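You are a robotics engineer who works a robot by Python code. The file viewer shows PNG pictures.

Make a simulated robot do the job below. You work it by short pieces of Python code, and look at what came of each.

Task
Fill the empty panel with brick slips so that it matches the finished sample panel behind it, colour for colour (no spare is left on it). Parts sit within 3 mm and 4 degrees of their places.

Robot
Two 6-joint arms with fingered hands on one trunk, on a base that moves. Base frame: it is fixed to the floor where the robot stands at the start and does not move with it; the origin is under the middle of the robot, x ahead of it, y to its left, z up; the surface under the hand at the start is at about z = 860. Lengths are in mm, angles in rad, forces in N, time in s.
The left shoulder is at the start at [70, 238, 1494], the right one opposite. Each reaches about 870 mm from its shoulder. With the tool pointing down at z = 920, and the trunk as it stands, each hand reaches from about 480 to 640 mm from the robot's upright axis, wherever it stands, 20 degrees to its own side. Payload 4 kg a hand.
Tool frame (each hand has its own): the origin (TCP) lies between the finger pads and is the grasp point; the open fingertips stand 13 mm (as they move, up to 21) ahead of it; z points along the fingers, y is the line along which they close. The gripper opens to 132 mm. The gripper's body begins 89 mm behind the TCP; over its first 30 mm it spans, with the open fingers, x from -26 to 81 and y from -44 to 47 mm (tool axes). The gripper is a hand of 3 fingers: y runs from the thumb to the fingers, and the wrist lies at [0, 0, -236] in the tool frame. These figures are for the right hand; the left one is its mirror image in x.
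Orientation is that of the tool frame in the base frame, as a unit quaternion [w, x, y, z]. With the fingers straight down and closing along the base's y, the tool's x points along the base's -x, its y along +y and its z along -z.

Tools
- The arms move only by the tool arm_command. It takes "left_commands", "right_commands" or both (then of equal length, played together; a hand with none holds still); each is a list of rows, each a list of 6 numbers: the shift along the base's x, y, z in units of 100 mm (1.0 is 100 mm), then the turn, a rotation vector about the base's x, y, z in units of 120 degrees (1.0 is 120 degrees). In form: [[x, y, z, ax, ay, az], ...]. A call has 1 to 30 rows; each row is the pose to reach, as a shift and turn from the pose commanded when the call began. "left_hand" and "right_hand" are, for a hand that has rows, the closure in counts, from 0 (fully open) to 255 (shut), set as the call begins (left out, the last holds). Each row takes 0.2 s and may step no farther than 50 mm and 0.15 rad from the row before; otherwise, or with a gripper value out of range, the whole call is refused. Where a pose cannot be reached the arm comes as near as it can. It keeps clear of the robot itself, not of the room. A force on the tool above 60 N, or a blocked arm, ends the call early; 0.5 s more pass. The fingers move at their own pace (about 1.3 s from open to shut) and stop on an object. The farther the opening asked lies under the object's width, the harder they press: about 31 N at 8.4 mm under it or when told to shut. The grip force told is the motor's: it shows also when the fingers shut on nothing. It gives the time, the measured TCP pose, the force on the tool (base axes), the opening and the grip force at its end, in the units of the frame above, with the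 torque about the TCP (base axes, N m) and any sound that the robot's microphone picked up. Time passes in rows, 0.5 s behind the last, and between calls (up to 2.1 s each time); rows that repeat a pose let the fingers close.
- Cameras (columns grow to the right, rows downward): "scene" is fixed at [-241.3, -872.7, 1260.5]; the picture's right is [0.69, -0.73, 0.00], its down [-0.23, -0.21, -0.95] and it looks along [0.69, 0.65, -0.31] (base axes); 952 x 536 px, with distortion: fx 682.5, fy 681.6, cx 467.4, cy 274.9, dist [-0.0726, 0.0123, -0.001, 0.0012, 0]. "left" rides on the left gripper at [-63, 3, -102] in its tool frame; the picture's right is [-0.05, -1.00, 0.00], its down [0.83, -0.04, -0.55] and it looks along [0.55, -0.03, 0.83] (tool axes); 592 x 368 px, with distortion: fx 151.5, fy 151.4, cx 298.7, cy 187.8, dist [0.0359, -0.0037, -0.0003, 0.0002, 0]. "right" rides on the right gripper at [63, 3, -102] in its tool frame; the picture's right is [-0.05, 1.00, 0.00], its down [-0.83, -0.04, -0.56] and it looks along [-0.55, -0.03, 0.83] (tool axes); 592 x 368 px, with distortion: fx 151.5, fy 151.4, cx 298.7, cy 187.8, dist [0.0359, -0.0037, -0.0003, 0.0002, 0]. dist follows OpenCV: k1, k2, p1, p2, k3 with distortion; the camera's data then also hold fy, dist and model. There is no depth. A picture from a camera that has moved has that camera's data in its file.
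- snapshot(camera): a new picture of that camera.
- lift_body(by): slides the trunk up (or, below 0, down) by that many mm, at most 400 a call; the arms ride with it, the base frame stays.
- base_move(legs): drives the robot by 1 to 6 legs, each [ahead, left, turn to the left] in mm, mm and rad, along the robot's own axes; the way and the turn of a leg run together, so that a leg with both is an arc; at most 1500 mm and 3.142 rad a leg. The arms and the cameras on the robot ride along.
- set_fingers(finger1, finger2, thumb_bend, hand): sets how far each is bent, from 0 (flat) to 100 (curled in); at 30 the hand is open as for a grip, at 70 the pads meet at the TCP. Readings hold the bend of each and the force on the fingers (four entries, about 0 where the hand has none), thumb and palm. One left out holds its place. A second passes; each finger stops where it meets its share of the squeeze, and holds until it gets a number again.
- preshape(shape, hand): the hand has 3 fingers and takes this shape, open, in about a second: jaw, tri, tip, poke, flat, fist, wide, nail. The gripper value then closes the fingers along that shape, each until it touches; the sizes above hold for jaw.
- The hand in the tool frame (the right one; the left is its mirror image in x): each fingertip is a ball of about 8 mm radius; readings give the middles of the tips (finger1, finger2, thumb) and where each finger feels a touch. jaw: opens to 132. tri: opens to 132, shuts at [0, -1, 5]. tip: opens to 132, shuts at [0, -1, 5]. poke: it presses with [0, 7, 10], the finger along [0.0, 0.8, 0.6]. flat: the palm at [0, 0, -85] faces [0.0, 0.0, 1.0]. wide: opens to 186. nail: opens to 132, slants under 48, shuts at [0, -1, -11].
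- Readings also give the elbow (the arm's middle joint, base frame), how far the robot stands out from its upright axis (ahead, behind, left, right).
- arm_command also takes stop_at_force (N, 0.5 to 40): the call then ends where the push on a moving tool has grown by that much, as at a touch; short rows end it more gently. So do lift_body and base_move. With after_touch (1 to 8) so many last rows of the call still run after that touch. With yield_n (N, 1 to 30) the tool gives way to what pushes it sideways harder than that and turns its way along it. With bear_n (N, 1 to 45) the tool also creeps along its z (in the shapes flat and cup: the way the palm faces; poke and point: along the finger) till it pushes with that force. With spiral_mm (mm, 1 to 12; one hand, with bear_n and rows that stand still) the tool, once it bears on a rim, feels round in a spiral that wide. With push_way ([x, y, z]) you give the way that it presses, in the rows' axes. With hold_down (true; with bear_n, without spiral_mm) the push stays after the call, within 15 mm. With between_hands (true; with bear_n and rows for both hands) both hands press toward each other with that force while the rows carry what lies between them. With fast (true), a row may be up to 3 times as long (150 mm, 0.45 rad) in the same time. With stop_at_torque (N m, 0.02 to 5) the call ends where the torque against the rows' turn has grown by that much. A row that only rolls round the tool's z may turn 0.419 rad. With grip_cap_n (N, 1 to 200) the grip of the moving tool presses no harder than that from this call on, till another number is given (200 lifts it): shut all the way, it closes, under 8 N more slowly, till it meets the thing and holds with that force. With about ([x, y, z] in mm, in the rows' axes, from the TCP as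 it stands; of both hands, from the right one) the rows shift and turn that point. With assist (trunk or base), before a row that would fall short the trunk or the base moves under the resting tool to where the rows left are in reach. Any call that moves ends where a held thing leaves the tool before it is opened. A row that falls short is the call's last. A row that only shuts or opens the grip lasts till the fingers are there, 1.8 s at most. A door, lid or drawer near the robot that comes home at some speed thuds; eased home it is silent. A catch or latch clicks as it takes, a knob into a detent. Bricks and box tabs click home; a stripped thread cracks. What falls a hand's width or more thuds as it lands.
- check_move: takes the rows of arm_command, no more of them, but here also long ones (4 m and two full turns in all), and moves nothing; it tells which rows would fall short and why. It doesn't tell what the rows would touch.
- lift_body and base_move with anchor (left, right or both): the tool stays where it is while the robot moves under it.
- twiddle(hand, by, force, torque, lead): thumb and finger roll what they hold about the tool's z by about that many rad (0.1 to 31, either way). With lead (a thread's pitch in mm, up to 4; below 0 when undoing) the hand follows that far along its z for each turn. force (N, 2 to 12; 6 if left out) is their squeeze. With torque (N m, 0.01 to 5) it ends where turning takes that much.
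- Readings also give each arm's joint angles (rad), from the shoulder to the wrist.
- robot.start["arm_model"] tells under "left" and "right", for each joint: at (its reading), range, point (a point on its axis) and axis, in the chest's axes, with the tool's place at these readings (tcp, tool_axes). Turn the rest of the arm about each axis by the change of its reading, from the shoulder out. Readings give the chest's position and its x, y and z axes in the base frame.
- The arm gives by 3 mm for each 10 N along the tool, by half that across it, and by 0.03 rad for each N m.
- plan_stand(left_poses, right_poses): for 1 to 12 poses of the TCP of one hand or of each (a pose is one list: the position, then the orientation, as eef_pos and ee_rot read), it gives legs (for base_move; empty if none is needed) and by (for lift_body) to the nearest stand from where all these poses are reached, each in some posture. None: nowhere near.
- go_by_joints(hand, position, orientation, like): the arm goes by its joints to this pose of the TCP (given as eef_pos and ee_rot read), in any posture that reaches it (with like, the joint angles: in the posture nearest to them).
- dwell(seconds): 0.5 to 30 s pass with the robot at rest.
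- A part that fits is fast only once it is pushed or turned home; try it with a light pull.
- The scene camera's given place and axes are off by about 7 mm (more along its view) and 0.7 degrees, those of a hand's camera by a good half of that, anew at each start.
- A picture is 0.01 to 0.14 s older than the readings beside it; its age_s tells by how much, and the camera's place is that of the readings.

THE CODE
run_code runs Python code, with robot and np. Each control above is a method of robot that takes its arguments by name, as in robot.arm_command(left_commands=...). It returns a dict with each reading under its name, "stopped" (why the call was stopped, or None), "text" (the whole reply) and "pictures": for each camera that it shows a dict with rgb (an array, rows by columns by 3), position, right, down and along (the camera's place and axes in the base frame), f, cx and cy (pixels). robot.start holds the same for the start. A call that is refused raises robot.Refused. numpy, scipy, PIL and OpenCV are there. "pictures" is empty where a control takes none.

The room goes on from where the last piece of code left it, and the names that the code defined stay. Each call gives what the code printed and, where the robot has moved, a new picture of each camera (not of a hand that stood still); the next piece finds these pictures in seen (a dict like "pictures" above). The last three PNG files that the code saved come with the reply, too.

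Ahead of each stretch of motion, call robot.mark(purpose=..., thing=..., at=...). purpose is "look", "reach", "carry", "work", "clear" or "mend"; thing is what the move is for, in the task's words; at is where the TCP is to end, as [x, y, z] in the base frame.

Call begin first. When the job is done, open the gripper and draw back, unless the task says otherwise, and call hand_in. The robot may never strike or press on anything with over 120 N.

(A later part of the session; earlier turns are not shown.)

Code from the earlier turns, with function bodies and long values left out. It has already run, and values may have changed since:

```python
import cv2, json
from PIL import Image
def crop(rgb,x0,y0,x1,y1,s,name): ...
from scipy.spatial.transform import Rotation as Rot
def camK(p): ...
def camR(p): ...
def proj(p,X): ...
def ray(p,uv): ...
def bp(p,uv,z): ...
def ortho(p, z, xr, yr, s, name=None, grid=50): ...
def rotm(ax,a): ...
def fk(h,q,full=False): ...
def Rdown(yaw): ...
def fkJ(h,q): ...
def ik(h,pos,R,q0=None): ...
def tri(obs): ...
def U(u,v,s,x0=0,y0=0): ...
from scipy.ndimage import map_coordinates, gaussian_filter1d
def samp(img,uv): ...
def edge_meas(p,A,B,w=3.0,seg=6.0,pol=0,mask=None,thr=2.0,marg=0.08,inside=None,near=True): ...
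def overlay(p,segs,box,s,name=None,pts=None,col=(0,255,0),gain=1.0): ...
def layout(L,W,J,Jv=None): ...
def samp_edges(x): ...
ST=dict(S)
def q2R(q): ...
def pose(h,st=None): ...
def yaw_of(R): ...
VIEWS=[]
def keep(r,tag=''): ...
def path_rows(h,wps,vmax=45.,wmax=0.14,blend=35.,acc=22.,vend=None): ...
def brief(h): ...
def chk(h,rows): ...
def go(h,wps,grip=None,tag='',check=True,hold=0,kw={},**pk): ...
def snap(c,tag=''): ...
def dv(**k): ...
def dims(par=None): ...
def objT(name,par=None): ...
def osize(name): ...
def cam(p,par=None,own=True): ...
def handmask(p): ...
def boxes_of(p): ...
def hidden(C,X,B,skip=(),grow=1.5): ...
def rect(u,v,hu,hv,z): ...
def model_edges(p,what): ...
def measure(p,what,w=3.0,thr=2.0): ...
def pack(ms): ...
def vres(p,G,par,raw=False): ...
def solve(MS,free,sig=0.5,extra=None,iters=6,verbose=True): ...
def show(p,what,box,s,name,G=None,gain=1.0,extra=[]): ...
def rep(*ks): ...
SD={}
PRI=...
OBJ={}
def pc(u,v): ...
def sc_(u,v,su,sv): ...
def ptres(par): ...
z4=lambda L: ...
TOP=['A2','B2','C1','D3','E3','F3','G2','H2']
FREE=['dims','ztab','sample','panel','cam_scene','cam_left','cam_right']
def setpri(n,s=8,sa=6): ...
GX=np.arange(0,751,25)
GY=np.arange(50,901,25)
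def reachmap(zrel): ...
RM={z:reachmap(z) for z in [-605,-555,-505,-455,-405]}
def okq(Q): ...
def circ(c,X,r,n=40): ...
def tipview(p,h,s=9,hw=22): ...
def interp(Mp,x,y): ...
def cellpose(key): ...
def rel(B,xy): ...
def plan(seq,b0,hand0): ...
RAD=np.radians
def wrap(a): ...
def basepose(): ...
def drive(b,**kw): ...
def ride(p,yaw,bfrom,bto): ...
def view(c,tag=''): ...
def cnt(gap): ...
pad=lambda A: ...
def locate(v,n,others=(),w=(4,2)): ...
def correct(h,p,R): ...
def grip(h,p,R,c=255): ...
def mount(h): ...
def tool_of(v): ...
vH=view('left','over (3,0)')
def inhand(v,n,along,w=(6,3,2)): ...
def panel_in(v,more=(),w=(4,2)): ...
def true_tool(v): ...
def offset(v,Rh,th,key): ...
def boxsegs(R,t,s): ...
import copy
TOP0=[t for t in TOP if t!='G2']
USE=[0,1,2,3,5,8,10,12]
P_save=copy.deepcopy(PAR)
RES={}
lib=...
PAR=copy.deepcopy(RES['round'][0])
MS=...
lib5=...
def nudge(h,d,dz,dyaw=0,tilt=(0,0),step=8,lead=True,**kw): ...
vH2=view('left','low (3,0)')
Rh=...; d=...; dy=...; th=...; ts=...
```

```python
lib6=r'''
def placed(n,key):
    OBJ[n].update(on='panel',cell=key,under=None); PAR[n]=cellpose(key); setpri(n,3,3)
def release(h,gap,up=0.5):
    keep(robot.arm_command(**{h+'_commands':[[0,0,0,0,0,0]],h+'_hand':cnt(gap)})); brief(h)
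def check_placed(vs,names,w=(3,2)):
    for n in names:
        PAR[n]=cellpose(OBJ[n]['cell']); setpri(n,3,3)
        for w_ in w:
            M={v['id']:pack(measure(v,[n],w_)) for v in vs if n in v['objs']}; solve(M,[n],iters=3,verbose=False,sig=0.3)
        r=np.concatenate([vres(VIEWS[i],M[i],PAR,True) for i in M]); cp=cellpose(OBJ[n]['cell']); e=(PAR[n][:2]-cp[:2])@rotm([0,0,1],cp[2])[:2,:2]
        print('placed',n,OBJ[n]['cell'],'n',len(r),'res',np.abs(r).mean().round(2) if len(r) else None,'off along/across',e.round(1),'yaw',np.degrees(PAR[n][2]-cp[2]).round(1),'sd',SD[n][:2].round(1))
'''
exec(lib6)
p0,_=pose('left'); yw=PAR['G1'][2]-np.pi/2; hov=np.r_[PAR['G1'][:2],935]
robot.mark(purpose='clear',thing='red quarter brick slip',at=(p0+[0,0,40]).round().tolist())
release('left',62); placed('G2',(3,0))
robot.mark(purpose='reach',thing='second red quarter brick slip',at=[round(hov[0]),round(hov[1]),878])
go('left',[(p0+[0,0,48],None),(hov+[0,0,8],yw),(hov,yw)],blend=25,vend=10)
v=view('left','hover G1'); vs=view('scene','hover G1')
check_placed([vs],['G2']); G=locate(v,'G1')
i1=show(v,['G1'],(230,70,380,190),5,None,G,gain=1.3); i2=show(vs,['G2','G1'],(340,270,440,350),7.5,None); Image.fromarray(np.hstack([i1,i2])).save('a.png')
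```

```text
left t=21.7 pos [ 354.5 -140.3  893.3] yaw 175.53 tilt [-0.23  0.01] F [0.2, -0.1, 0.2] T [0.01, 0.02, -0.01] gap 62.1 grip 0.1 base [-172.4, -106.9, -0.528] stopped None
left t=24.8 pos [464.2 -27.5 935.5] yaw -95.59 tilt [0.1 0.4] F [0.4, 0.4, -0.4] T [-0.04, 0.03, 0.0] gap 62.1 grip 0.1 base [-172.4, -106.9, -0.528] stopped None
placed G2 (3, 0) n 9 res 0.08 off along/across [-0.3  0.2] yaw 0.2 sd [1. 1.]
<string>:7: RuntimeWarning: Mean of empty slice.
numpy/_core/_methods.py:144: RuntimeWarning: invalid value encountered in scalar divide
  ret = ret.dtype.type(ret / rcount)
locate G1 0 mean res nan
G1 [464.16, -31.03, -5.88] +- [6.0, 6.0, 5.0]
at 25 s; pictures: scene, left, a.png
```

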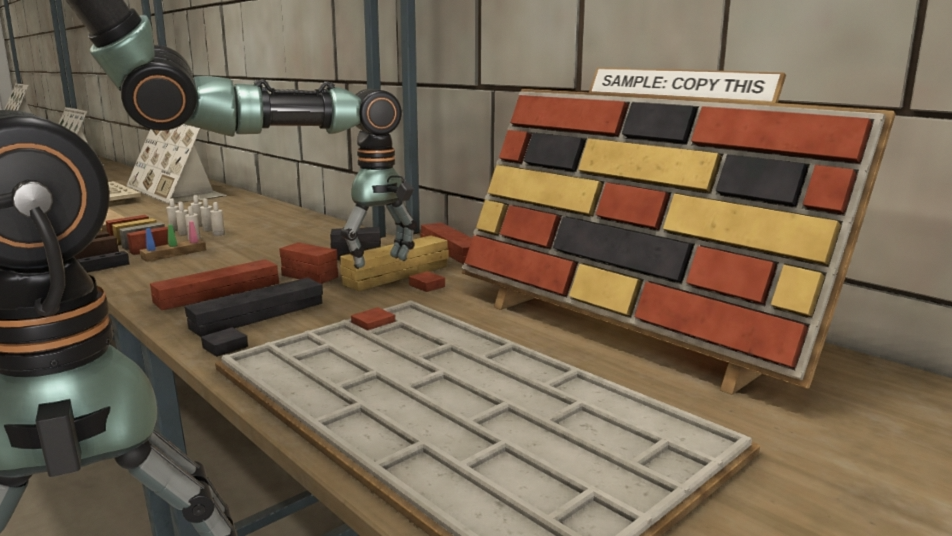

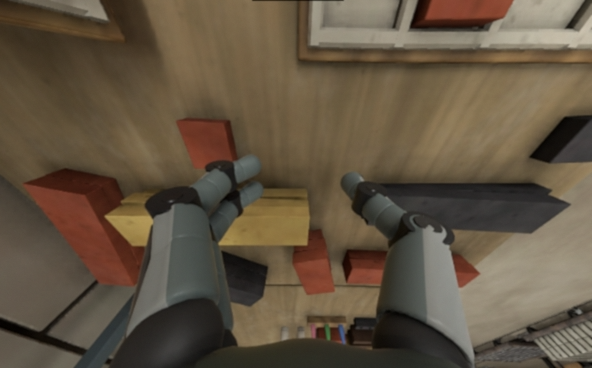

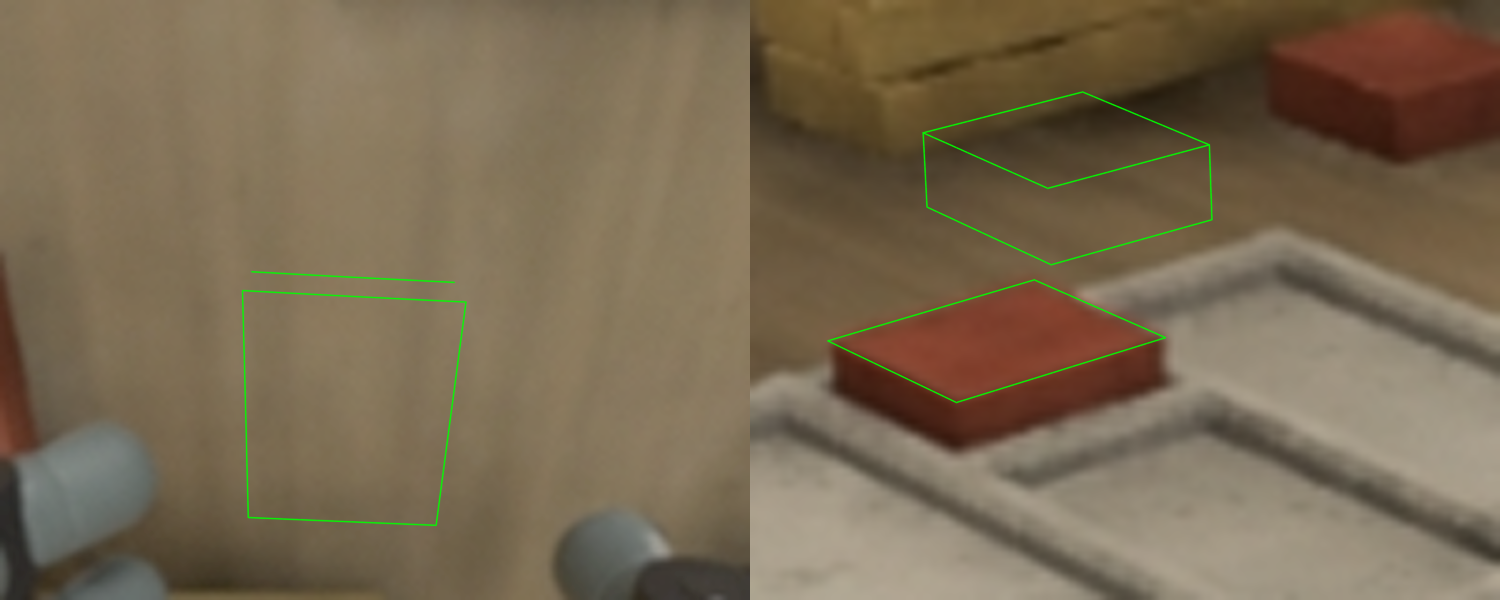

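```python
print([(x['id'],x['cam'],x['tag']) for x in VIEWS[7:]])
X=bp(cam(vs),[U(1268,60,7.5,240,270),U(1398,95,7.5,240,270)],877.5); print(X)
X=bp(cam(v),[(179,121),(229,122)],877.5); print(X)
PAR['G1']=np.r_[X.mean(0)[:2]+[2,25],RAD(-5)]; 
for w in [5,3,2]:
    setpri('G1',10,10); M={x['id']:pack(measure(x,['G1'],w)) for x in(v,vs)}; solve(M,['G1'],iters=3)
rep('G1')
i1=show(v,['G1'],(140,80,290,200),5,None,M[v['id']],gain=1.3); i2=show(vs,['G1'],(380,240,480,320),7.5,None); Image.fromarray(np.hstack([i1,i2])).save('a.png')
df=np.abs(vs['rgb'].astype(int)-VIEWS[9]['rgb'].astype(int)).max(2); Image.fromarray(np.clip(df*4,0,255).astype(np.uint8)).save('b.png')
R_,t_=objT('sample'); print([ (R_@np.array(p)+t_).round() for p in [(-297,-172,-20),(-297,172,-20),(-274,-149,0),(-274,-60,0)]], bp(cam(v),[(123,40)],900))
```

```text
[(7, 'left', 'pre G2'), (8, 'left', 'hover G2'), (9, 'scene', 'hover G2'), (10, 'left', 'at G2'), (11, 'left', 'gripped G2'), (12, 'left', 'over (3,0)'), (13, 'left', 'low (3,0)'), (14, 'left', 'in (3,0)'), (15, 'left', 'hover G1'), (16, 'scene', 'hover G1')]
[[533.73823882 -23.16662406 877.5       ]
 [536.56237526 -64.57521062 877.5       ]]
[[575.13225725 -67.94012928 877.5       ]
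 [529.27226768 -65.31547967 877.5       ]]
15:l n18 m0.21 16:s n14 m0.16
15:l n19 m0.25 16:s n14 m0.20
15:l n19 m0.26 16:s n14 m0.20
G1 [558.74, -41.98, -4.92] +- [0.52, 0.53, 2.03]
[array([ 569., -112.,  893.]), array([ 715., -123., 1204.]), array([ 559., -134.,  922.]), array([ 596., -137., 1003.])] [[ 569.51400168 -117.47951774  900.        ]]
at 25 s; pictures: a.png, b.png
```

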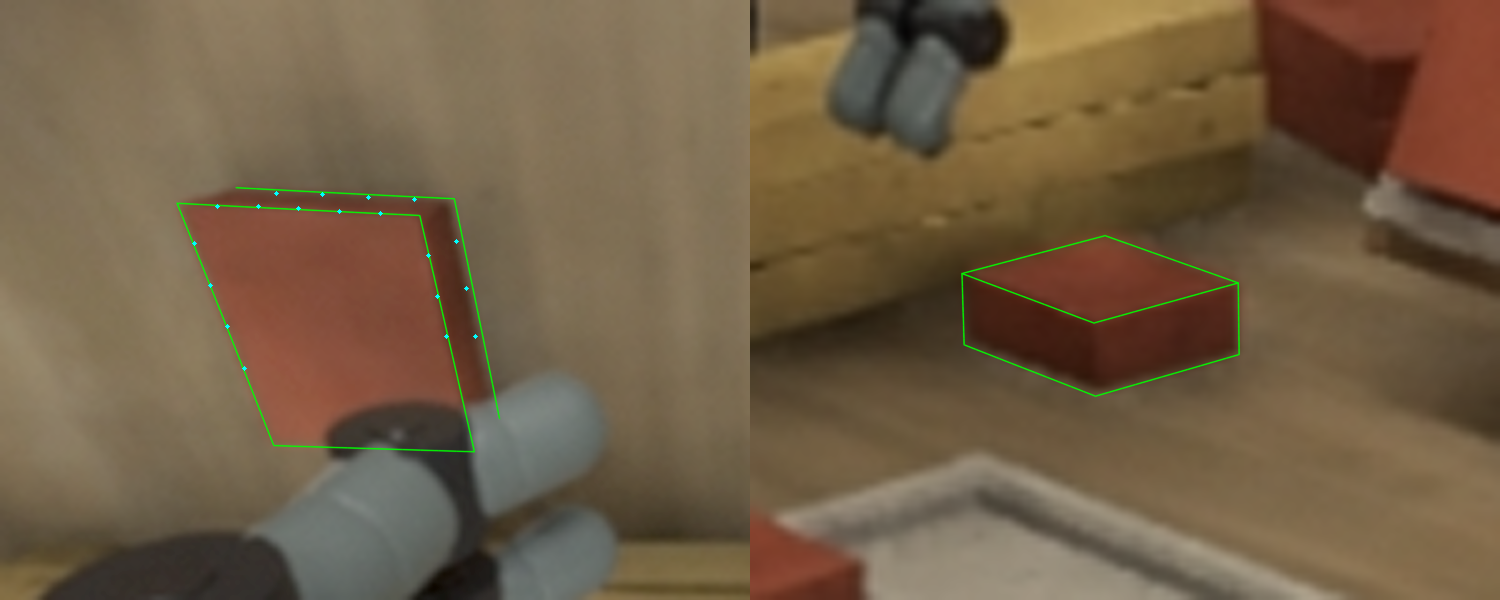

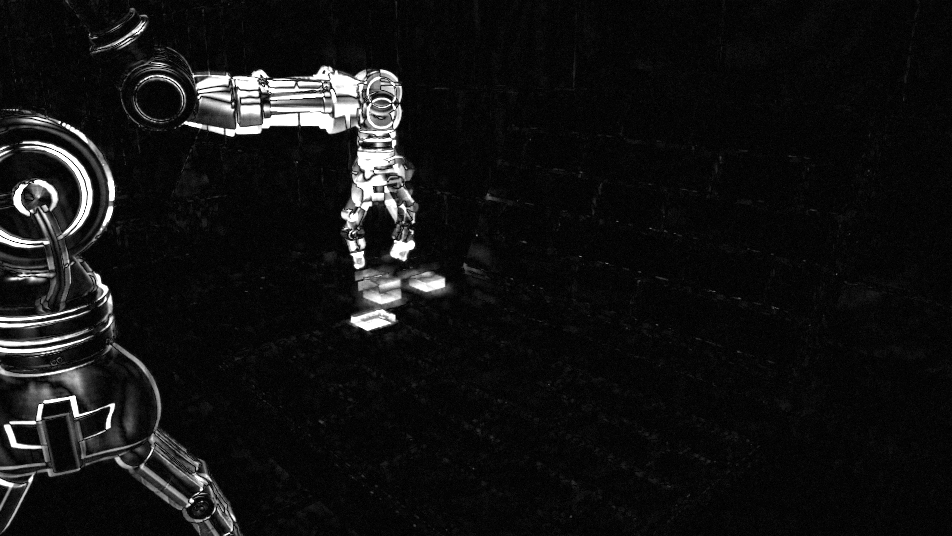

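```python
def box3(T,R,lo,hi):
    import itertools
    Pn={k:T+R@np.array([(lo,hi)[k[i]][i] for i in range(3)],float) for k in itertools.product([0,1],repeat=3)}
    return [(Pn[a],Pn[b]) for a in Pn for b in Pn if a<b and sum(x!=y for x,y in zip(a,b))==1]
ims=[]
for vv,h,s in [(VIEWS[4],'right',1),(VIEWS[6],'right',1),(VIEWS[16],'right',1),(VIEWS[16],'left',-1)]:
    T,R=pose(h,vv['st']); c=cam(vv); u,w=proj(c,T+R@[s*55,0,-115]); D=np.linalg.norm(T-c['position']); hw=int(75*682/D)
    u=max(u,hw); w=min(w,535-hw)
    im=overlay(c,box3(T,R,(s*50,-12,-128),(s*84,18,-92)),(u-hw,w-hw,u+hw,w+hw),400/(2*hw),gain=1.4); ims.append(cv2.resize(im,(400,400)))
Image.fromarray(np.hstack(ims)).save('a.png')
for b in [(-100,-120,-30),(-90,-140,-30),(-110,-100,-35)]:
    B=np.array([b[0],b[1],RAD(b[2])]); x,y=rel(B,PAR['G1'][:2]); q,e,mg=ik('left',np.array([x[0],y[0],877-1494]),Rdown(RAD(-95)-B[2]),[.3,.3,0,1,.3,-1.4,.3]); print(b,x.round(),y.round(),q.round(2),round(e,1))
```

```text
(-100, -120, -30) [531.] [397.] [ 0.56  0.27  0.    0.63  0.25 -1.22  0.2 ] 0.0
(-90, -140, -30) [513.] [409.] [ 0.47  0.31  0.    0.76  0.29 -1.26  0.2 ] 0.2
(-110, -100, -35) [515.] [431.] [ 0.51  0.34  0.    0.67  0.31 -1.23  0.24] 0.0
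at 25 s; pictures: a.png
```

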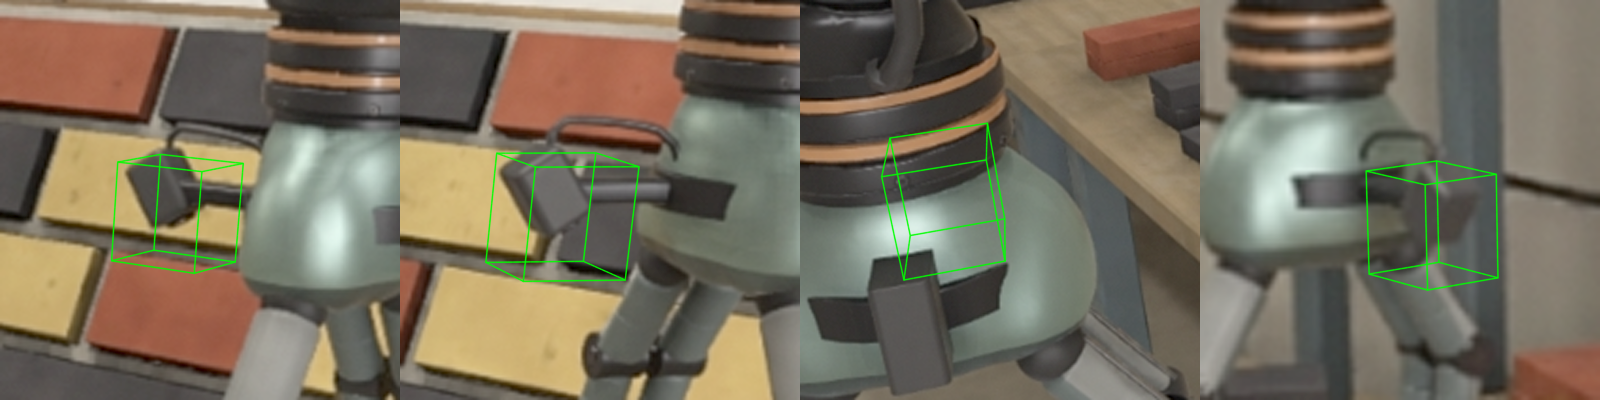

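```python
p0,R0=pose('left'); b0=basepose(); b=b0+np.r_[PAR['G1'][:2]+[0,2]-p0[:2],0]
robot.mark(purpose='reach',thing='second red quarter brick slip',at=[559,-40,878])
drive(b); brief('left')
v=view('left','hover G1 b'); G=locate(v,'G1'); print(tool_of(v)[0])
show(v,['G1'],(230,70,380,190),5,'a.png',G,gain=1.3);
```

```text
base [-80.1, -119.9, -0.527] wanted [ -77.863 -119.382   -0.528] t 26.5 None
left t=26.5 pos [561.7 -41.  934. ] yaw -95.59 tilt [0.11 0.56] F [-0.9, -0.8, 1.0] T [-0.01, -0.02, -0.01] gap 62.1 grip 0.1 base [-80.1, -119.9, -0.527] stopped None
locate G1 19 mean res 0.22
G1 [557.52, -41.68, -5.08] +- [0.24, 0.31, 0.95]
[559.40014957 -40.31504098 933.79945735]
at 27 s; pictures: scene, right, left, a.png
```

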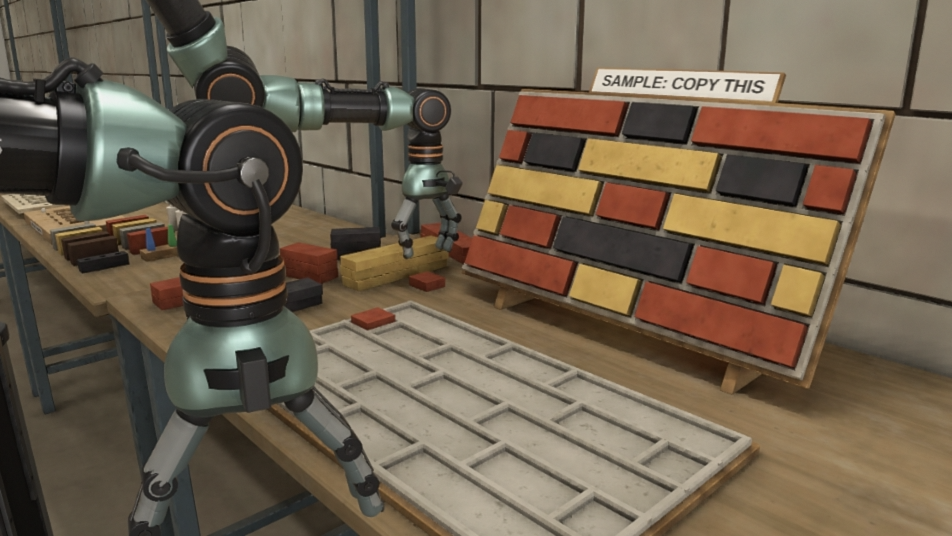

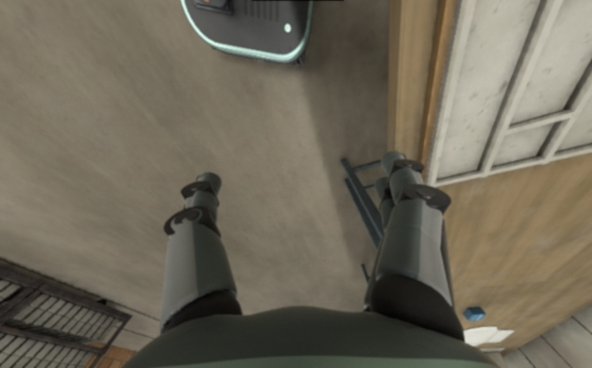

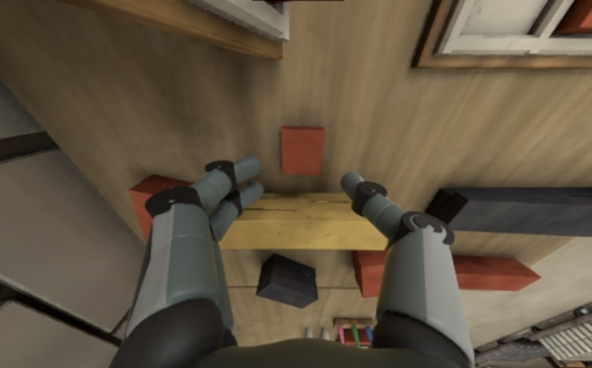

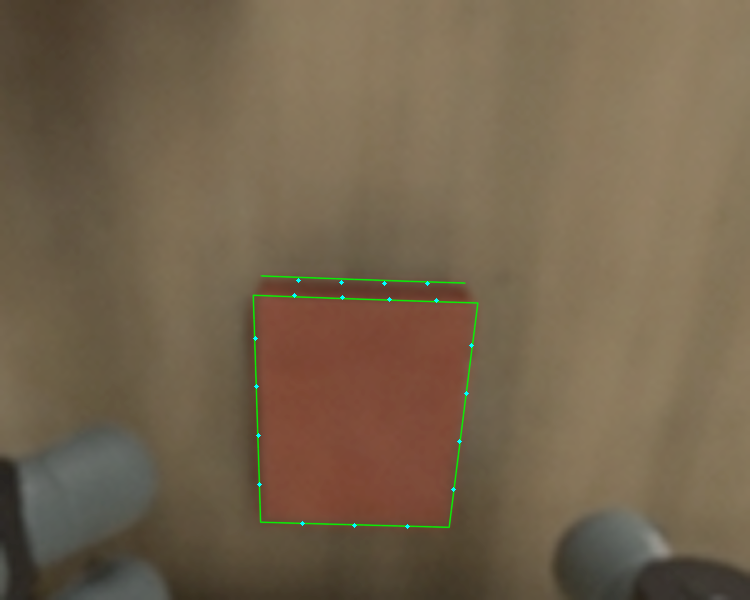

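```python
lib7=r'''
def R2q(R):
    x,y,z,w=Rot.from_matrix(R).as_quat(); return [w,x,y,z]
def look(tag=''):
    v=view('left',tag); T,R=tool_of(v); ST['left_eef_pos']=T.tolist(); ST['left_ee_rot']=R2q(R)
    v['st']['left_eef_pos']=T.tolist(); v['st']['left_ee_rot']=R2q(R); return v
def gyaw(n,along,near):
    y=PAR[n][2]+(np.pi/2 if along else 0); return near+(y-near+np.pi/2)%np.pi-np.pi/2
def pick(n,along,dz=0.3,shift=(0,0)):
    v=look('hover '+n); old=PAR[n].copy(); G=locate(v,n); r=vres(v,G,PAR,True)
    assert len(r)>=12 and np.abs(r).mean()<0.6 and np.linalg.norm(PAR[n][:2]-old[:2])<7,'slip not where expected'
    p0,R0=pose('left'); yw=gyaw(n,along,yaw_of(R0)); t=objT(n)[1]+[shift[0],shift[1],dz]
    go('left',[(t+[0,0,min(25,(p0[2]-t[2])*0.6)],yw),(t,yw)],vend=7,blend=12)
    assert ST['stopped'] is None
    v=look('at '+n); G=locate(v,n,w=(3,2)); t=objT(n)[1]+[shift[0],shift[1],dz]; yw=gyaw(n,along,yw)
    p0,R0=pose('left'); e=t-p0; ey=wrap(yw-yaw_of(R0)); print('left to go',e.round(1),np.degrees(ey).round(1))
    if np.hypot(*e[:2])>1.6 or abs(e[2])>1.0 or abs(ey)>RAD(1.5):
        row=list(e*0.8/100)+[0,0,ey/RAD(120)]; rows=[row]*4
    else: rows=[[0]*6]
    keep(robot.arm_command(left_commands=rows,left_hand=255)); brief('left')
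    OBJ[n].update(on='hand',under=None)
def reach_q(b,p,yaw,dz=0):
    x,y=rel(b,p[:2]); az=max(np.arctan2(y[0]-237,x[0]-65),0); yr=yaw-b[2]
    q,e,mg=ik('left',np.array([x[0],y[0],p[2]-1494-dz]),Rdown(yr),np.array([0.2,0.2+.5*az,0,1.4,.2+.5*az,-1.5,1.57+yr]))
    return np.r_[x,y].round(),q.round(2),round(e,1)
def carry(wps_before,hov,yw,b,**pk):
    """arm to its final pose relative to the base, then drive"""
    if b is None:
        go('left',wps_before+[(hov,yw)],vend=10,**pk)
    else:
        p_,y_=ride(hov,yw,np.array(b),basepose()); print('arm first to',p_.round(),np.degrees(y_).round())
        go('left',wps_before+[(p_,y_)],**pk); assert ST['stopped'] is None
        drive(b); brief('left')
    assert ST['stopped'] is None
def aim(n,along,key,tag):
    v=look(tag); Rh,th,Gh=inhand(v,n,along); Gp=panel_in(v,[m for m in v['objs'] if OBJ[m]['on']=='panel' and 0]); return (v,Gh,Gp)+offset(v,Rh,th,key)
'''
exec(lib7); open('lib7.py','w').write(lib7)
b2=np.array([-195,-330,RAD(-60)]); cp=cellpose((3,4)); yw=cp[2]-np.pi/2; hov=np.r_[cp[:2],926]
print(reach_q(b2,np.r_[cp[:2],892],yw))
pick('G1',True,shift=(0,1))
p0,_=pose('left')
robot.mark(purpose='carry',thing='second red quarter brick slip',at=[round(cp[0]),round(cp[1]),895])
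carry([(p0+[-8,0,42],None),(p0+[-70,0,52],RAD(-105))],hov,yw,b2,blend=25)
v,Gh,Gp,d,dy,tl,ts=aim('G1',True,(3,4),'over (3,4)')
i1=show(v,['G1'],(230,110,380,230),5,None,Gh,gain=1.3); i2=show(v,['panel'],(192,0,592,240),2.5,None,Gp); Image.fromarray(np.hstack([i1,i2])).save('a.png')
```

```text
(array([525., 284.]), array([ 0.41,  0.09,  0.  ,  0.97,  0.08, -1.39, -0.65]), np.float64(0.0))
locate G1 19 mean res 0.2
G1 [557.52, -41.69, -5.09] +- [0.24, 0.3, 0.94]
left t=27.8 pos [557.6 -41.1 879.6] yaw -95.11 tilt [-0.24  0.09] F [-0.7, 0.0, -0.6] T [0.01, 0.05, -0.04] gap 62.1 grip 0.0 base [-80.5, -119.8, -0.527] stopped None
locate G1 28 mean res 0.22
G1 [559.72, -41.94, -5.2] +- [0.15, 0.2, 0.59]
left to go [ 2.7 -0.3 -1.5] -0.2
left t=29.0 pos [558.2 -40.9 879. ] yaw -95.11 tilt [-0.24  0.09] F [-0.6, -1.1, -0.2] T [0.0, -0.02, 0.0] gap 38.1 grip 30.7 base [-80.5, -119.8, -0.527] stopped None
arm first to [ 516. -139.  926.] -155.0
left t=31.4 pos [ 516.3 -139.7  925.9] yaw -154.82 tilt [0. 0.] F [0.2, 0.1, -1.2] T [0.01, -0.01, 0.02] gap 38.7 grip 30.8 base [-80.5, -119.8, -0.527] stopped None
base [-187.2, -327.8, -1.043] wanted [-195.    -330.      -1.047] t 33.9 None
left t=33.9 pos [ 315.7 -641.8  926.6] yaw 175.64 tilt [-0.   -0.11] F [-0.6, 0.8, -1.2] T [0.0, -0.01, 0.02] gap 38.6 grip 31.4 base [-187.2, -327.8, -1.043] stopped None
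held G1 27 res 0.48 top centre in tool [-0.04  1.17  2.04] yaw -0.71 tilt [0.17 0.37] sd [0.36 0.24 0.61] [0.75 0.77 1.43]
panel 298 med 0.2 v20 [-0.09, -0.04, 0.01, -0.58, -0.52, -0.48] +- [0.08, 0.09, 0.07, 0.3, 0.43, 0.34]
to go: xy [-0.62 -0.52] yaw 0.43 tilt [-0.27  0.23] slip top z 924.0
at 34 s; pictures: scene, right, left, a.png
```

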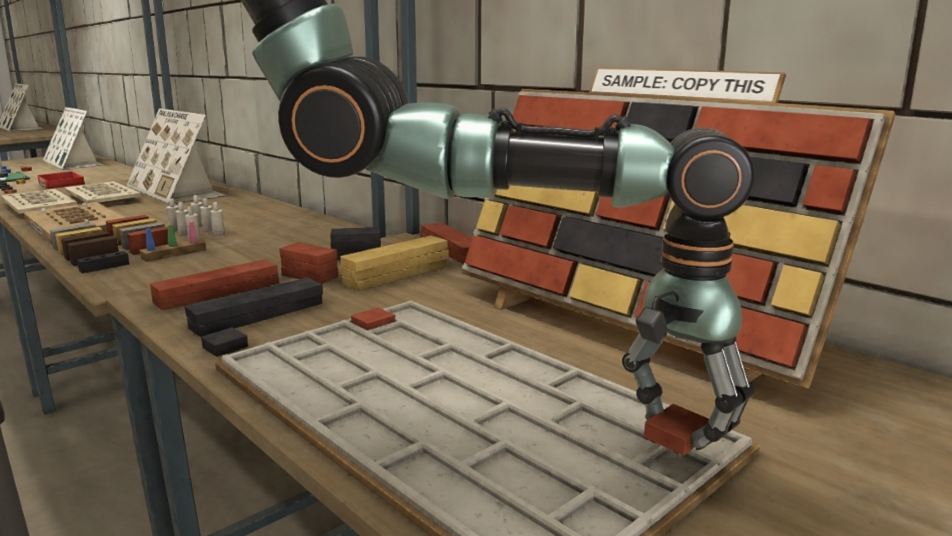

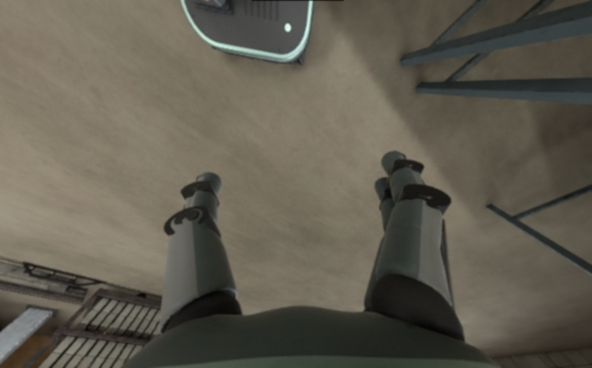

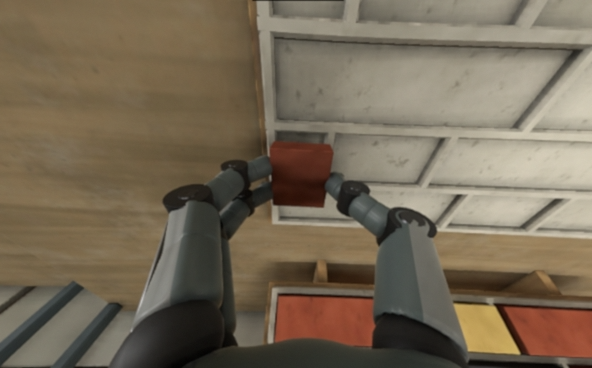

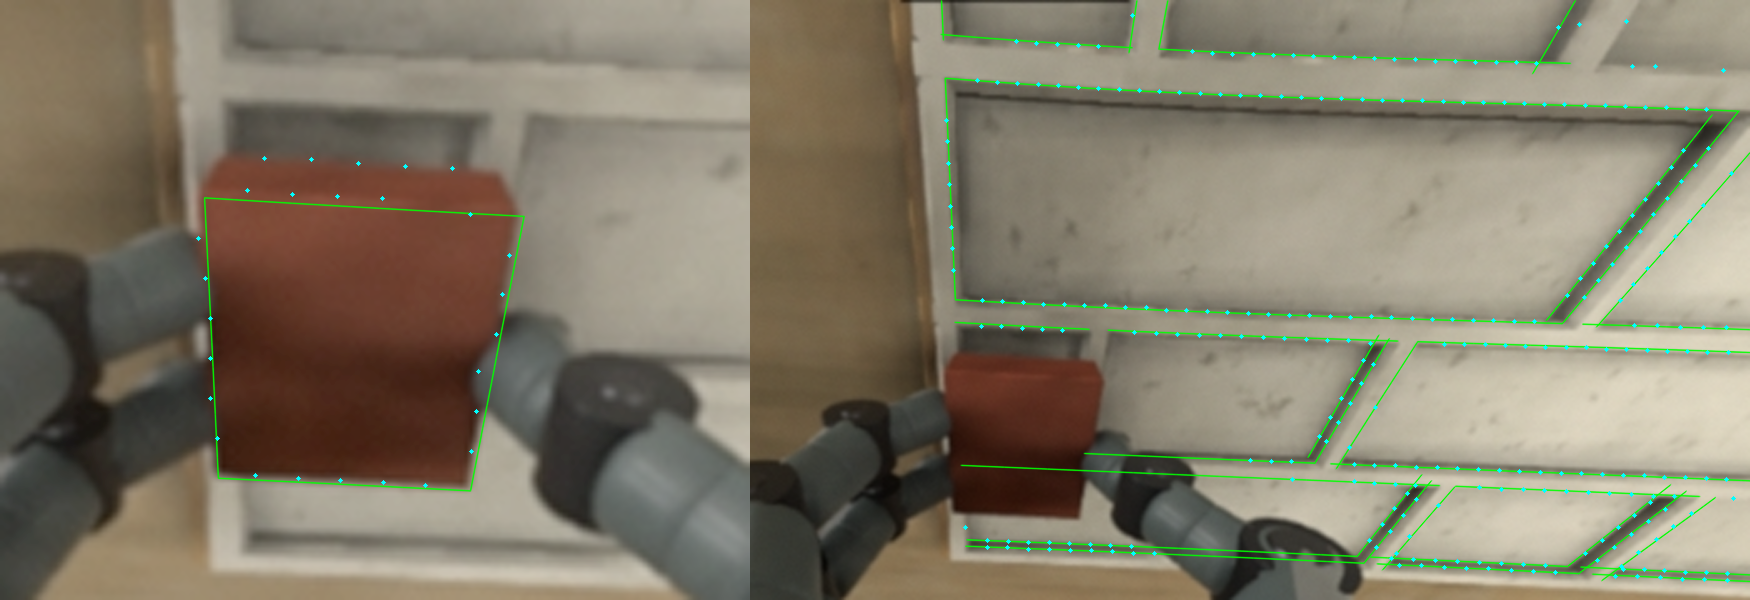

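```python
lib8=r'''
def lower(n,along,key,zlow=904.5,zend=891.5,first=None,tol=2.2,force=4):
    v,Gh,Gp,d,dy,tl,ts=first
    if ts[2]>zlow+3:
        nudge('left',d*0.85,zlow-ts[2],dy,tilt=tl[:2]*(np.abs(tl[:2])>RAD(0.5)))
        v,Gh,Gp,d,dy,tl,ts=aim(n,along,key,'low %s'%(key,))
    if np.hypot(*d)>tol+1.5: print('TOO FAR OFF'); return False,(v,Gh,Gp,d,dy,tl,ts)
    dd=d*0.7*(np.abs(d)>0.7)
    nudge('left',dd,zend-ts[2],dy*(abs(dy)>RAD(0.25)),step=3.5,stop_at_force=force)
    out=aim(n,along,key,'in %s'%(key,)); return True,out
'''
exec(lib8); open('lib8.py','w').write(lib8)
ok,o=lower('G1',True,(3,4),first=(v,Gh,Gp,d,dy,tl,ts),zend=890.5)
crop(o[0]['rgb'],200,90,410,260,4,'a.png')
```

```text
left t=34.9 pos [ 316.8 -641.1  905.8] yaw 176.22 tilt [-0.   -0.11] F [-0.4, 0.8, -0.7] T [0.02, 0.0, -0.01] gap 38.6 grip 31.3 base [-187.1, -327.6, -1.043] stopped None
held G1 28 res 0.38 top centre in tool [-0.44  1.16  1.63] yaw -0.69 tilt [0.27 0.35] sd [0.33 0.23 0.59] [0.75 0.72 1.44]
panel 292 med 0.28 v21 [-0.06, 0.01, -0.03, -1.09, 0.55, -1.06] +- [0.09, 0.1, 0.08, 0.29, 0.52, 0.35]
to go: xy [-1.09 -0.74] yaw -0.19 tilt [-0.27  0.29] slip top z 904.2
left t=36.4 pos [ 316.6 -641.2  893.8] yaw 176.22 tilt [-0.   -0.11] F [0.5, -0.9, 0.5] T [0.0, -0.02, -0.05] gap 38.6 grip 31.2 base [-187.1, -327.7, -1.043] stopped None
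held G1 28 res 0.45 top centre in tool [-0.06  1.01  1.95] yaw -0.74 tilt [0.27 0.27] sd [0.42 0.24 0.65] [0.77 0.74 1.44]
panel 248 med 0.15 v22 [-0.04, -0.01, -0.08, -0.64, 0.5, -1.08] +- [0.08, 0.1, 0.07, 0.27, 0.34, 0.3]
to go: xy [-1.56 -0.99] yaw -0.05 tilt [-0.21  0.29] slip top z 891.6
at 36 s; pictures: scene, left, a.png
```

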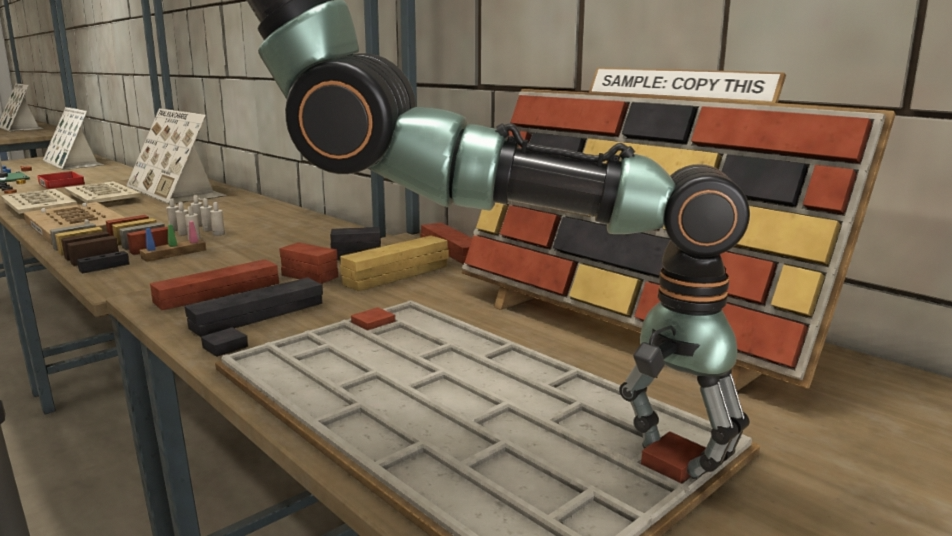

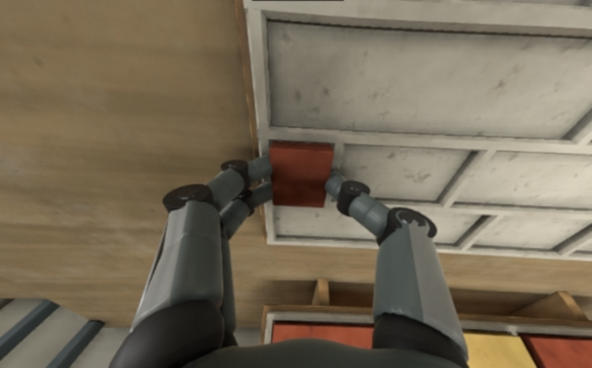

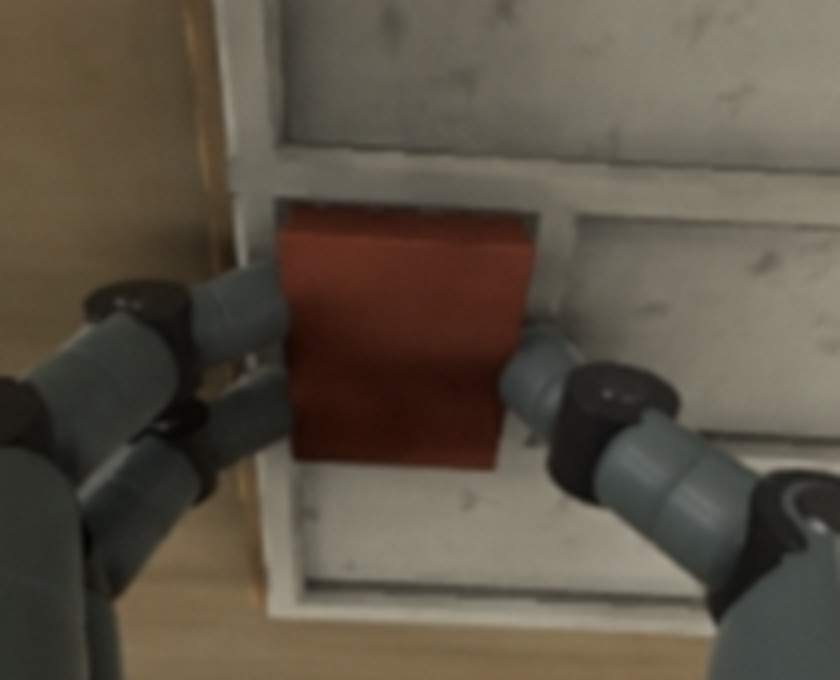

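```python
lib9=r'''
def margin_rel(x,y,z):
    """smallest reach margin (mm-like) of the left arm at a point in the robot's frame"""
    D=np.sqrt((x-71)**2+(y-238)**2+(z+236-1494)**2)
    m=(628-D)*1.5
    zs=sorted(RM); zr=np.clip(z-1494,zs[0],zs[-1]-1); i=int((zr-zs[0])//50); f=(zr-zs[i])/50
    def g(j):
        return (1-f)*map_coordinates(RMF[zs[i]][...,j],[(x-GX[0])/25,(y-GY[0])/25],order=1,mode='nearest')+f*map_coordinates(RMF[zs[i+1]][...,j],[(x-GX[0])/25,(y-GY[0])/25],order=1,mode='nearest')
    m=np.minimum(m,(g(1)+0.11)*350); m=np.minimum(m,(1.99-np.abs(g(5)))*300); m=np.minimum(m,(np.abs(g(5))-0.35)*200); m=np.minimum(m,(g(0)+1.0)*150); m=np.minimum(m,(x-200)*1.0)
    return m,g(6)
def stands(pts,near=None,hmin=-75,hmax=0,top=4,wn=0.03):
    bx,by,bh=np.meshgrid(np.arange(-450,41,10.),np.arange(-800,61,10.),np.radians(np.arange(hmin,hmax+1,5.)),indexing='ij')
    B=np.c_[bx.ravel(),by.ravel(),bh.ravel()]; edge=122-0.08*(318-B[:,1])-B[:,0]
    rw=B[:,:2]+np.c_[215*np.cos(B[:,2])+340*np.sin(B[:,2]),215*np.sin(B[:,2])-340*np.cos(B[:,2])]
    B=B[(edge>=np.where(B[:,2]<-0.3,125,100))&(np.hypot(B[:,0]-175,B[:,1]-250)>330)&(np.hypot(rw[:,0]+241,rw[:,1]+873)>190)&(np.hypot(B[:,0]+241,B[:,1]+873)>430)]
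    m=np.full(len(B),1e3)
    for p in pts:
        x,y=rel(B,p[:2]); mm,q7=margin_rel(x,y,p[2]); m=np.minimum(m,mm)
        if len(p)>3: m=np.minimum(m,(2.95-np.abs(q7+p[3]-B[:,2]+np.pi/2))*200)
    near=basepose() if near is None else near
    sc=np.minimum(m,45)-wn*np.hypot(np.linalg.norm(B[:,:2]-near[:2],axis=1),450*(B[:,2]-near[2]))
    for i in np.argsort(-sc)[:top]: print(B[i,:2],np.degrees(B[i,2]).round(),'margin',m[i].round(),[np.r_[rel(B[i],p[:2])].round().tolist() for p in (pts[0],pts[-1])])
    return B[np.argmax(sc)]
def pairpts(n,key,zc=None):
    t=objT(n)[1]; cp=cellpose(key); zc=max(t[2]+45,940) if zc is None else zc
    return [t,np.r_[t[:2],zc]]+[np.r_[t[:2]*(1-f)+cp[:2]*f,zc] for f in(.25,.5,.75)]+[np.r_[cp[:2],935],np.r_[cp[:2],893]]
'''
from scipy.ndimage import distance_transform_edt
RMF={}
for z,Q in RM.items():
    bad=np.isnan(Q[...,0]); ind=distance_transform_edt(bad,return_distances=False,return_indices=True); RMF[z]=Q[ind[0],ind[1]]
exec(lib9); open('lib9.py','w').write(lib9)
for n,k in [('F3',(3,2)),('F2',(2,0)),('F1',(2,2)),('E3',(4,1)),('E2',(3,1)),('B2',(1,2)),('A2',(0,0)),('D3',(2,1)),('D2',(1,1)),('H2',(4,0))]:
    print(n,k,end=' '); stands(pairpts(n,k),top=1,wn=0.01)
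```

```text
F3 (3, 2) [-150. -130.] -55.0 margin 45.0 [[267.0, 685.0], [492.0, 246.0]]
F2 (2, 0) [-110. -200.] -50.0 margin 46.0 [[246.0, 674.0], [269.0, 290.0]]
F1 (2, 2) [-170. -130.] -60.0 margin -9.0 [[216.0, 723.0], [582.0, 159.0]]
E3 (4, 1) [-110.  -90.] -50.0 margin 7.0 [[228.0, 730.0], [560.0, 190.0]]
E2 (3, 1) [-110.   20.] -55.0 margin 36.0 [[254.0, 684.0], [462.0, 234.0]]
B2 (1, 2) [-320. -270.] -40.0 margin 48.0 [[248.0, 628.0], [478.0, 255.0]]
A2 (0, 0) [-270. -260.] -30.0 margin 47.0 [[249.0, 677.0], [348.0, 259.0]]
D3 (2, 1) [-250. -110.] -50.0 margin 28.0 [[242.0, 710.0], [548.0, 222.0]]
D2 (1, 1) [-200. -140.] -45.0 margin 47.0 [[247.0, 672.0], [352.0, 247.0]]
H2 (4, 0) [-30. -10.] -65.0 margin -39.0 [[244.0, 754.0], [384.0, 305.0]]
at 36 s; pictures: none, as the robot has not moved
```

```python
p0,_=pose('left')
robot.mark(purpose='clear',thing='second red quarter brick slip',at=(p0+[0,0,55]).round().tolist())
release('left',70); placed('G1',(3,4))
go('left',[(p0+[0,0,30],None),(p0+[0,12,60],None)],blend=15)
hov=np.r_[PAR['F3'][:2],965]; yw=gyaw('F3',False,RAD(-184))
robot.mark(purpose='reach',thing='yellow long brick slip',at=[round(hov[0]),round(hov[1]),913])
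drive([-140,-130,RAD(-55)]); brief('left')
vs=view('scene','to F3'); check_placed([vs],['G1','G2'])
look('on the way')
go('left',[((470,-130,965),yw),(hov,yw)],blend=90,vend=12)
v=look('hover F3'); G=locate(v,'F3')
show(v,['F3'],(200,0,400,280),3,'a.png',G,gain=1.2);
```

```text
left t=37.8 pos [ 315.3 -642.2  892.9] yaw 176.22 tilt [-0.   -0.11] F [0.2, -0.3, -0.6] T [0.01, -0.01, -0.01] gap 70.6 grip 0.1 base [-187.2, -327.6, -1.043] stopped None
left t=38.8 pos [ 316.  -629.8  954.3] yaw 176.22 tilt [-0.   -0.11] F [-0.5, 0.6, -0.3] T [-0.02, 0.01, -0.02] gap 69.7 grip 0.1 base [-187.1, -327.6, -1.043] stopped None
base [-139.2, -134.2, -0.963] wanted [-140.   -130.     -0.96] t 40.6 None
left t=40.6 pos [ 388.5 -391.8  955. ] yaw -179.20 tilt [0.34 0.  ] F [1.0, 0.0, 0.3] T [0.02, 0.01, 0.01] gap 69.7 grip 0.1 base [-139.2, -134.2, -0.963] stopped None
placed G1 (3, 4) n 14 res 0.12 off along/across [-1.7 -0.4] yaw 0.2 sd [0.4 0.4]
placed G2 (3, 0) n 10 res 0.06 off along/across [-0.4  0.3] yaw 0.4 sd [0.9 1. ]
left t=44.2 pos [564.7  47.3 966.7] yaw 175.64 tilt [0.   0.11] F [-0.6, -0.3, 0.2] T [-0.03, 0.0, -0.02] gap 69.7 grip 0.0 base [-140.7, -129.4, -0.957] stopped None
locate F3 57 mean res 0.24
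F3 [564.79, 45.17, -4.23] +- [0.29, 0.12, 0.11]
at 44 s; pictures: scene, right, left, a.png
```

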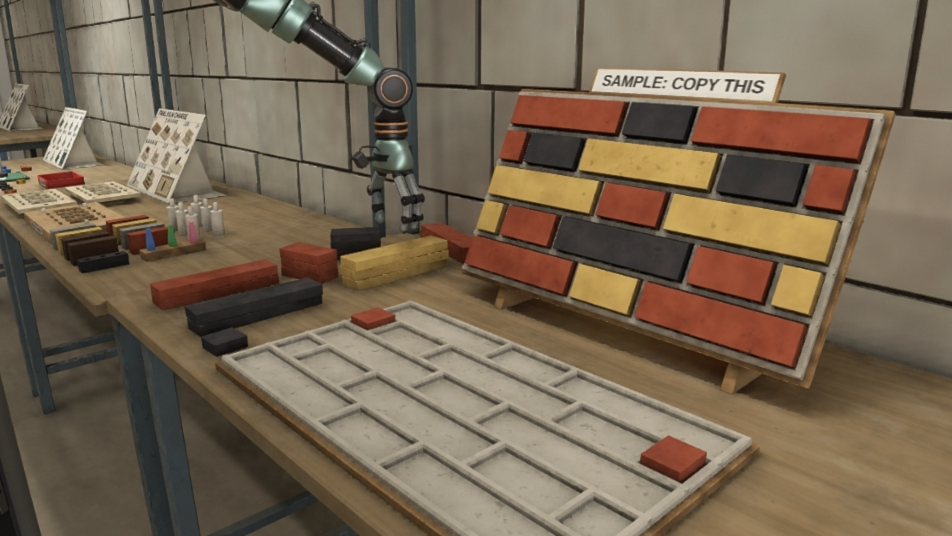

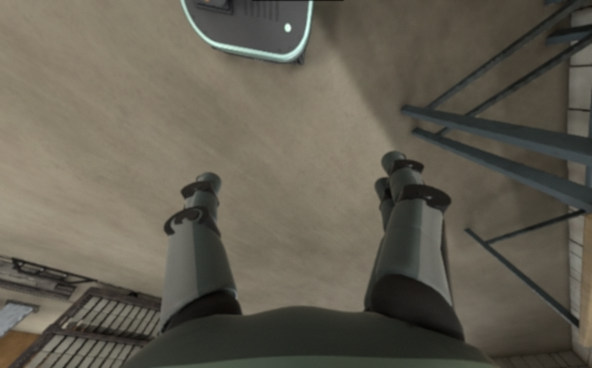

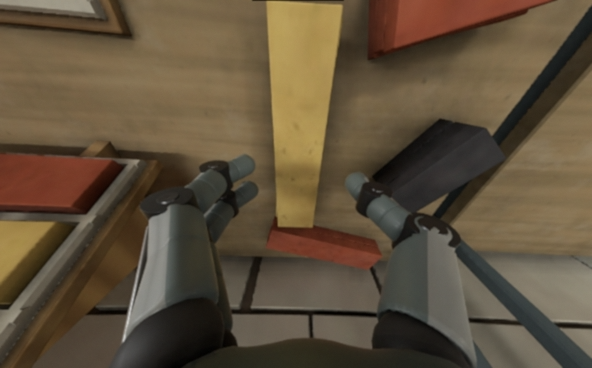

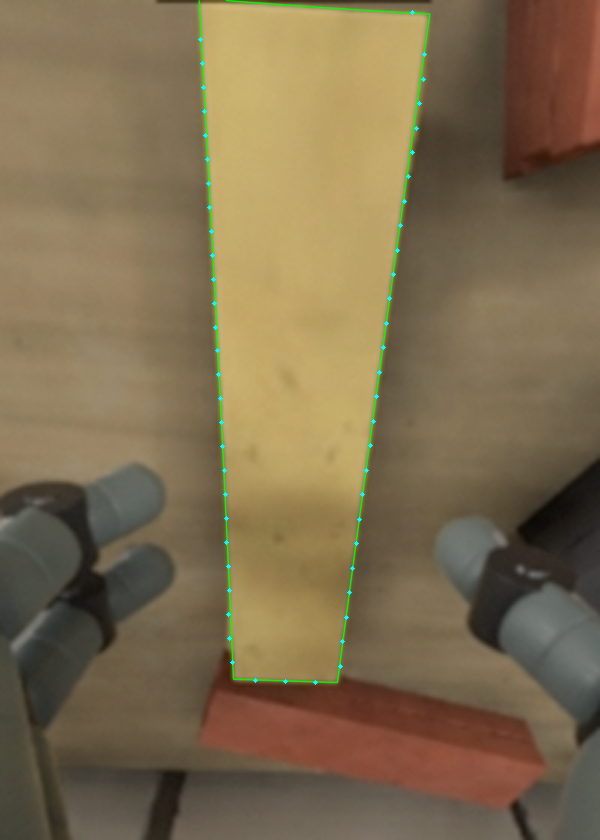

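```python
im=cv2.resize(v['rgb'][130:368,0:300],None,fx=4.5,fy=4.5,interpolation=cv2.INTER_CUBIC)
Image.fromarray((255*(im/255.)**0.6).astype(np.uint8)).save('a.png')
```

```text
at 44 s; pictures: a.png
```

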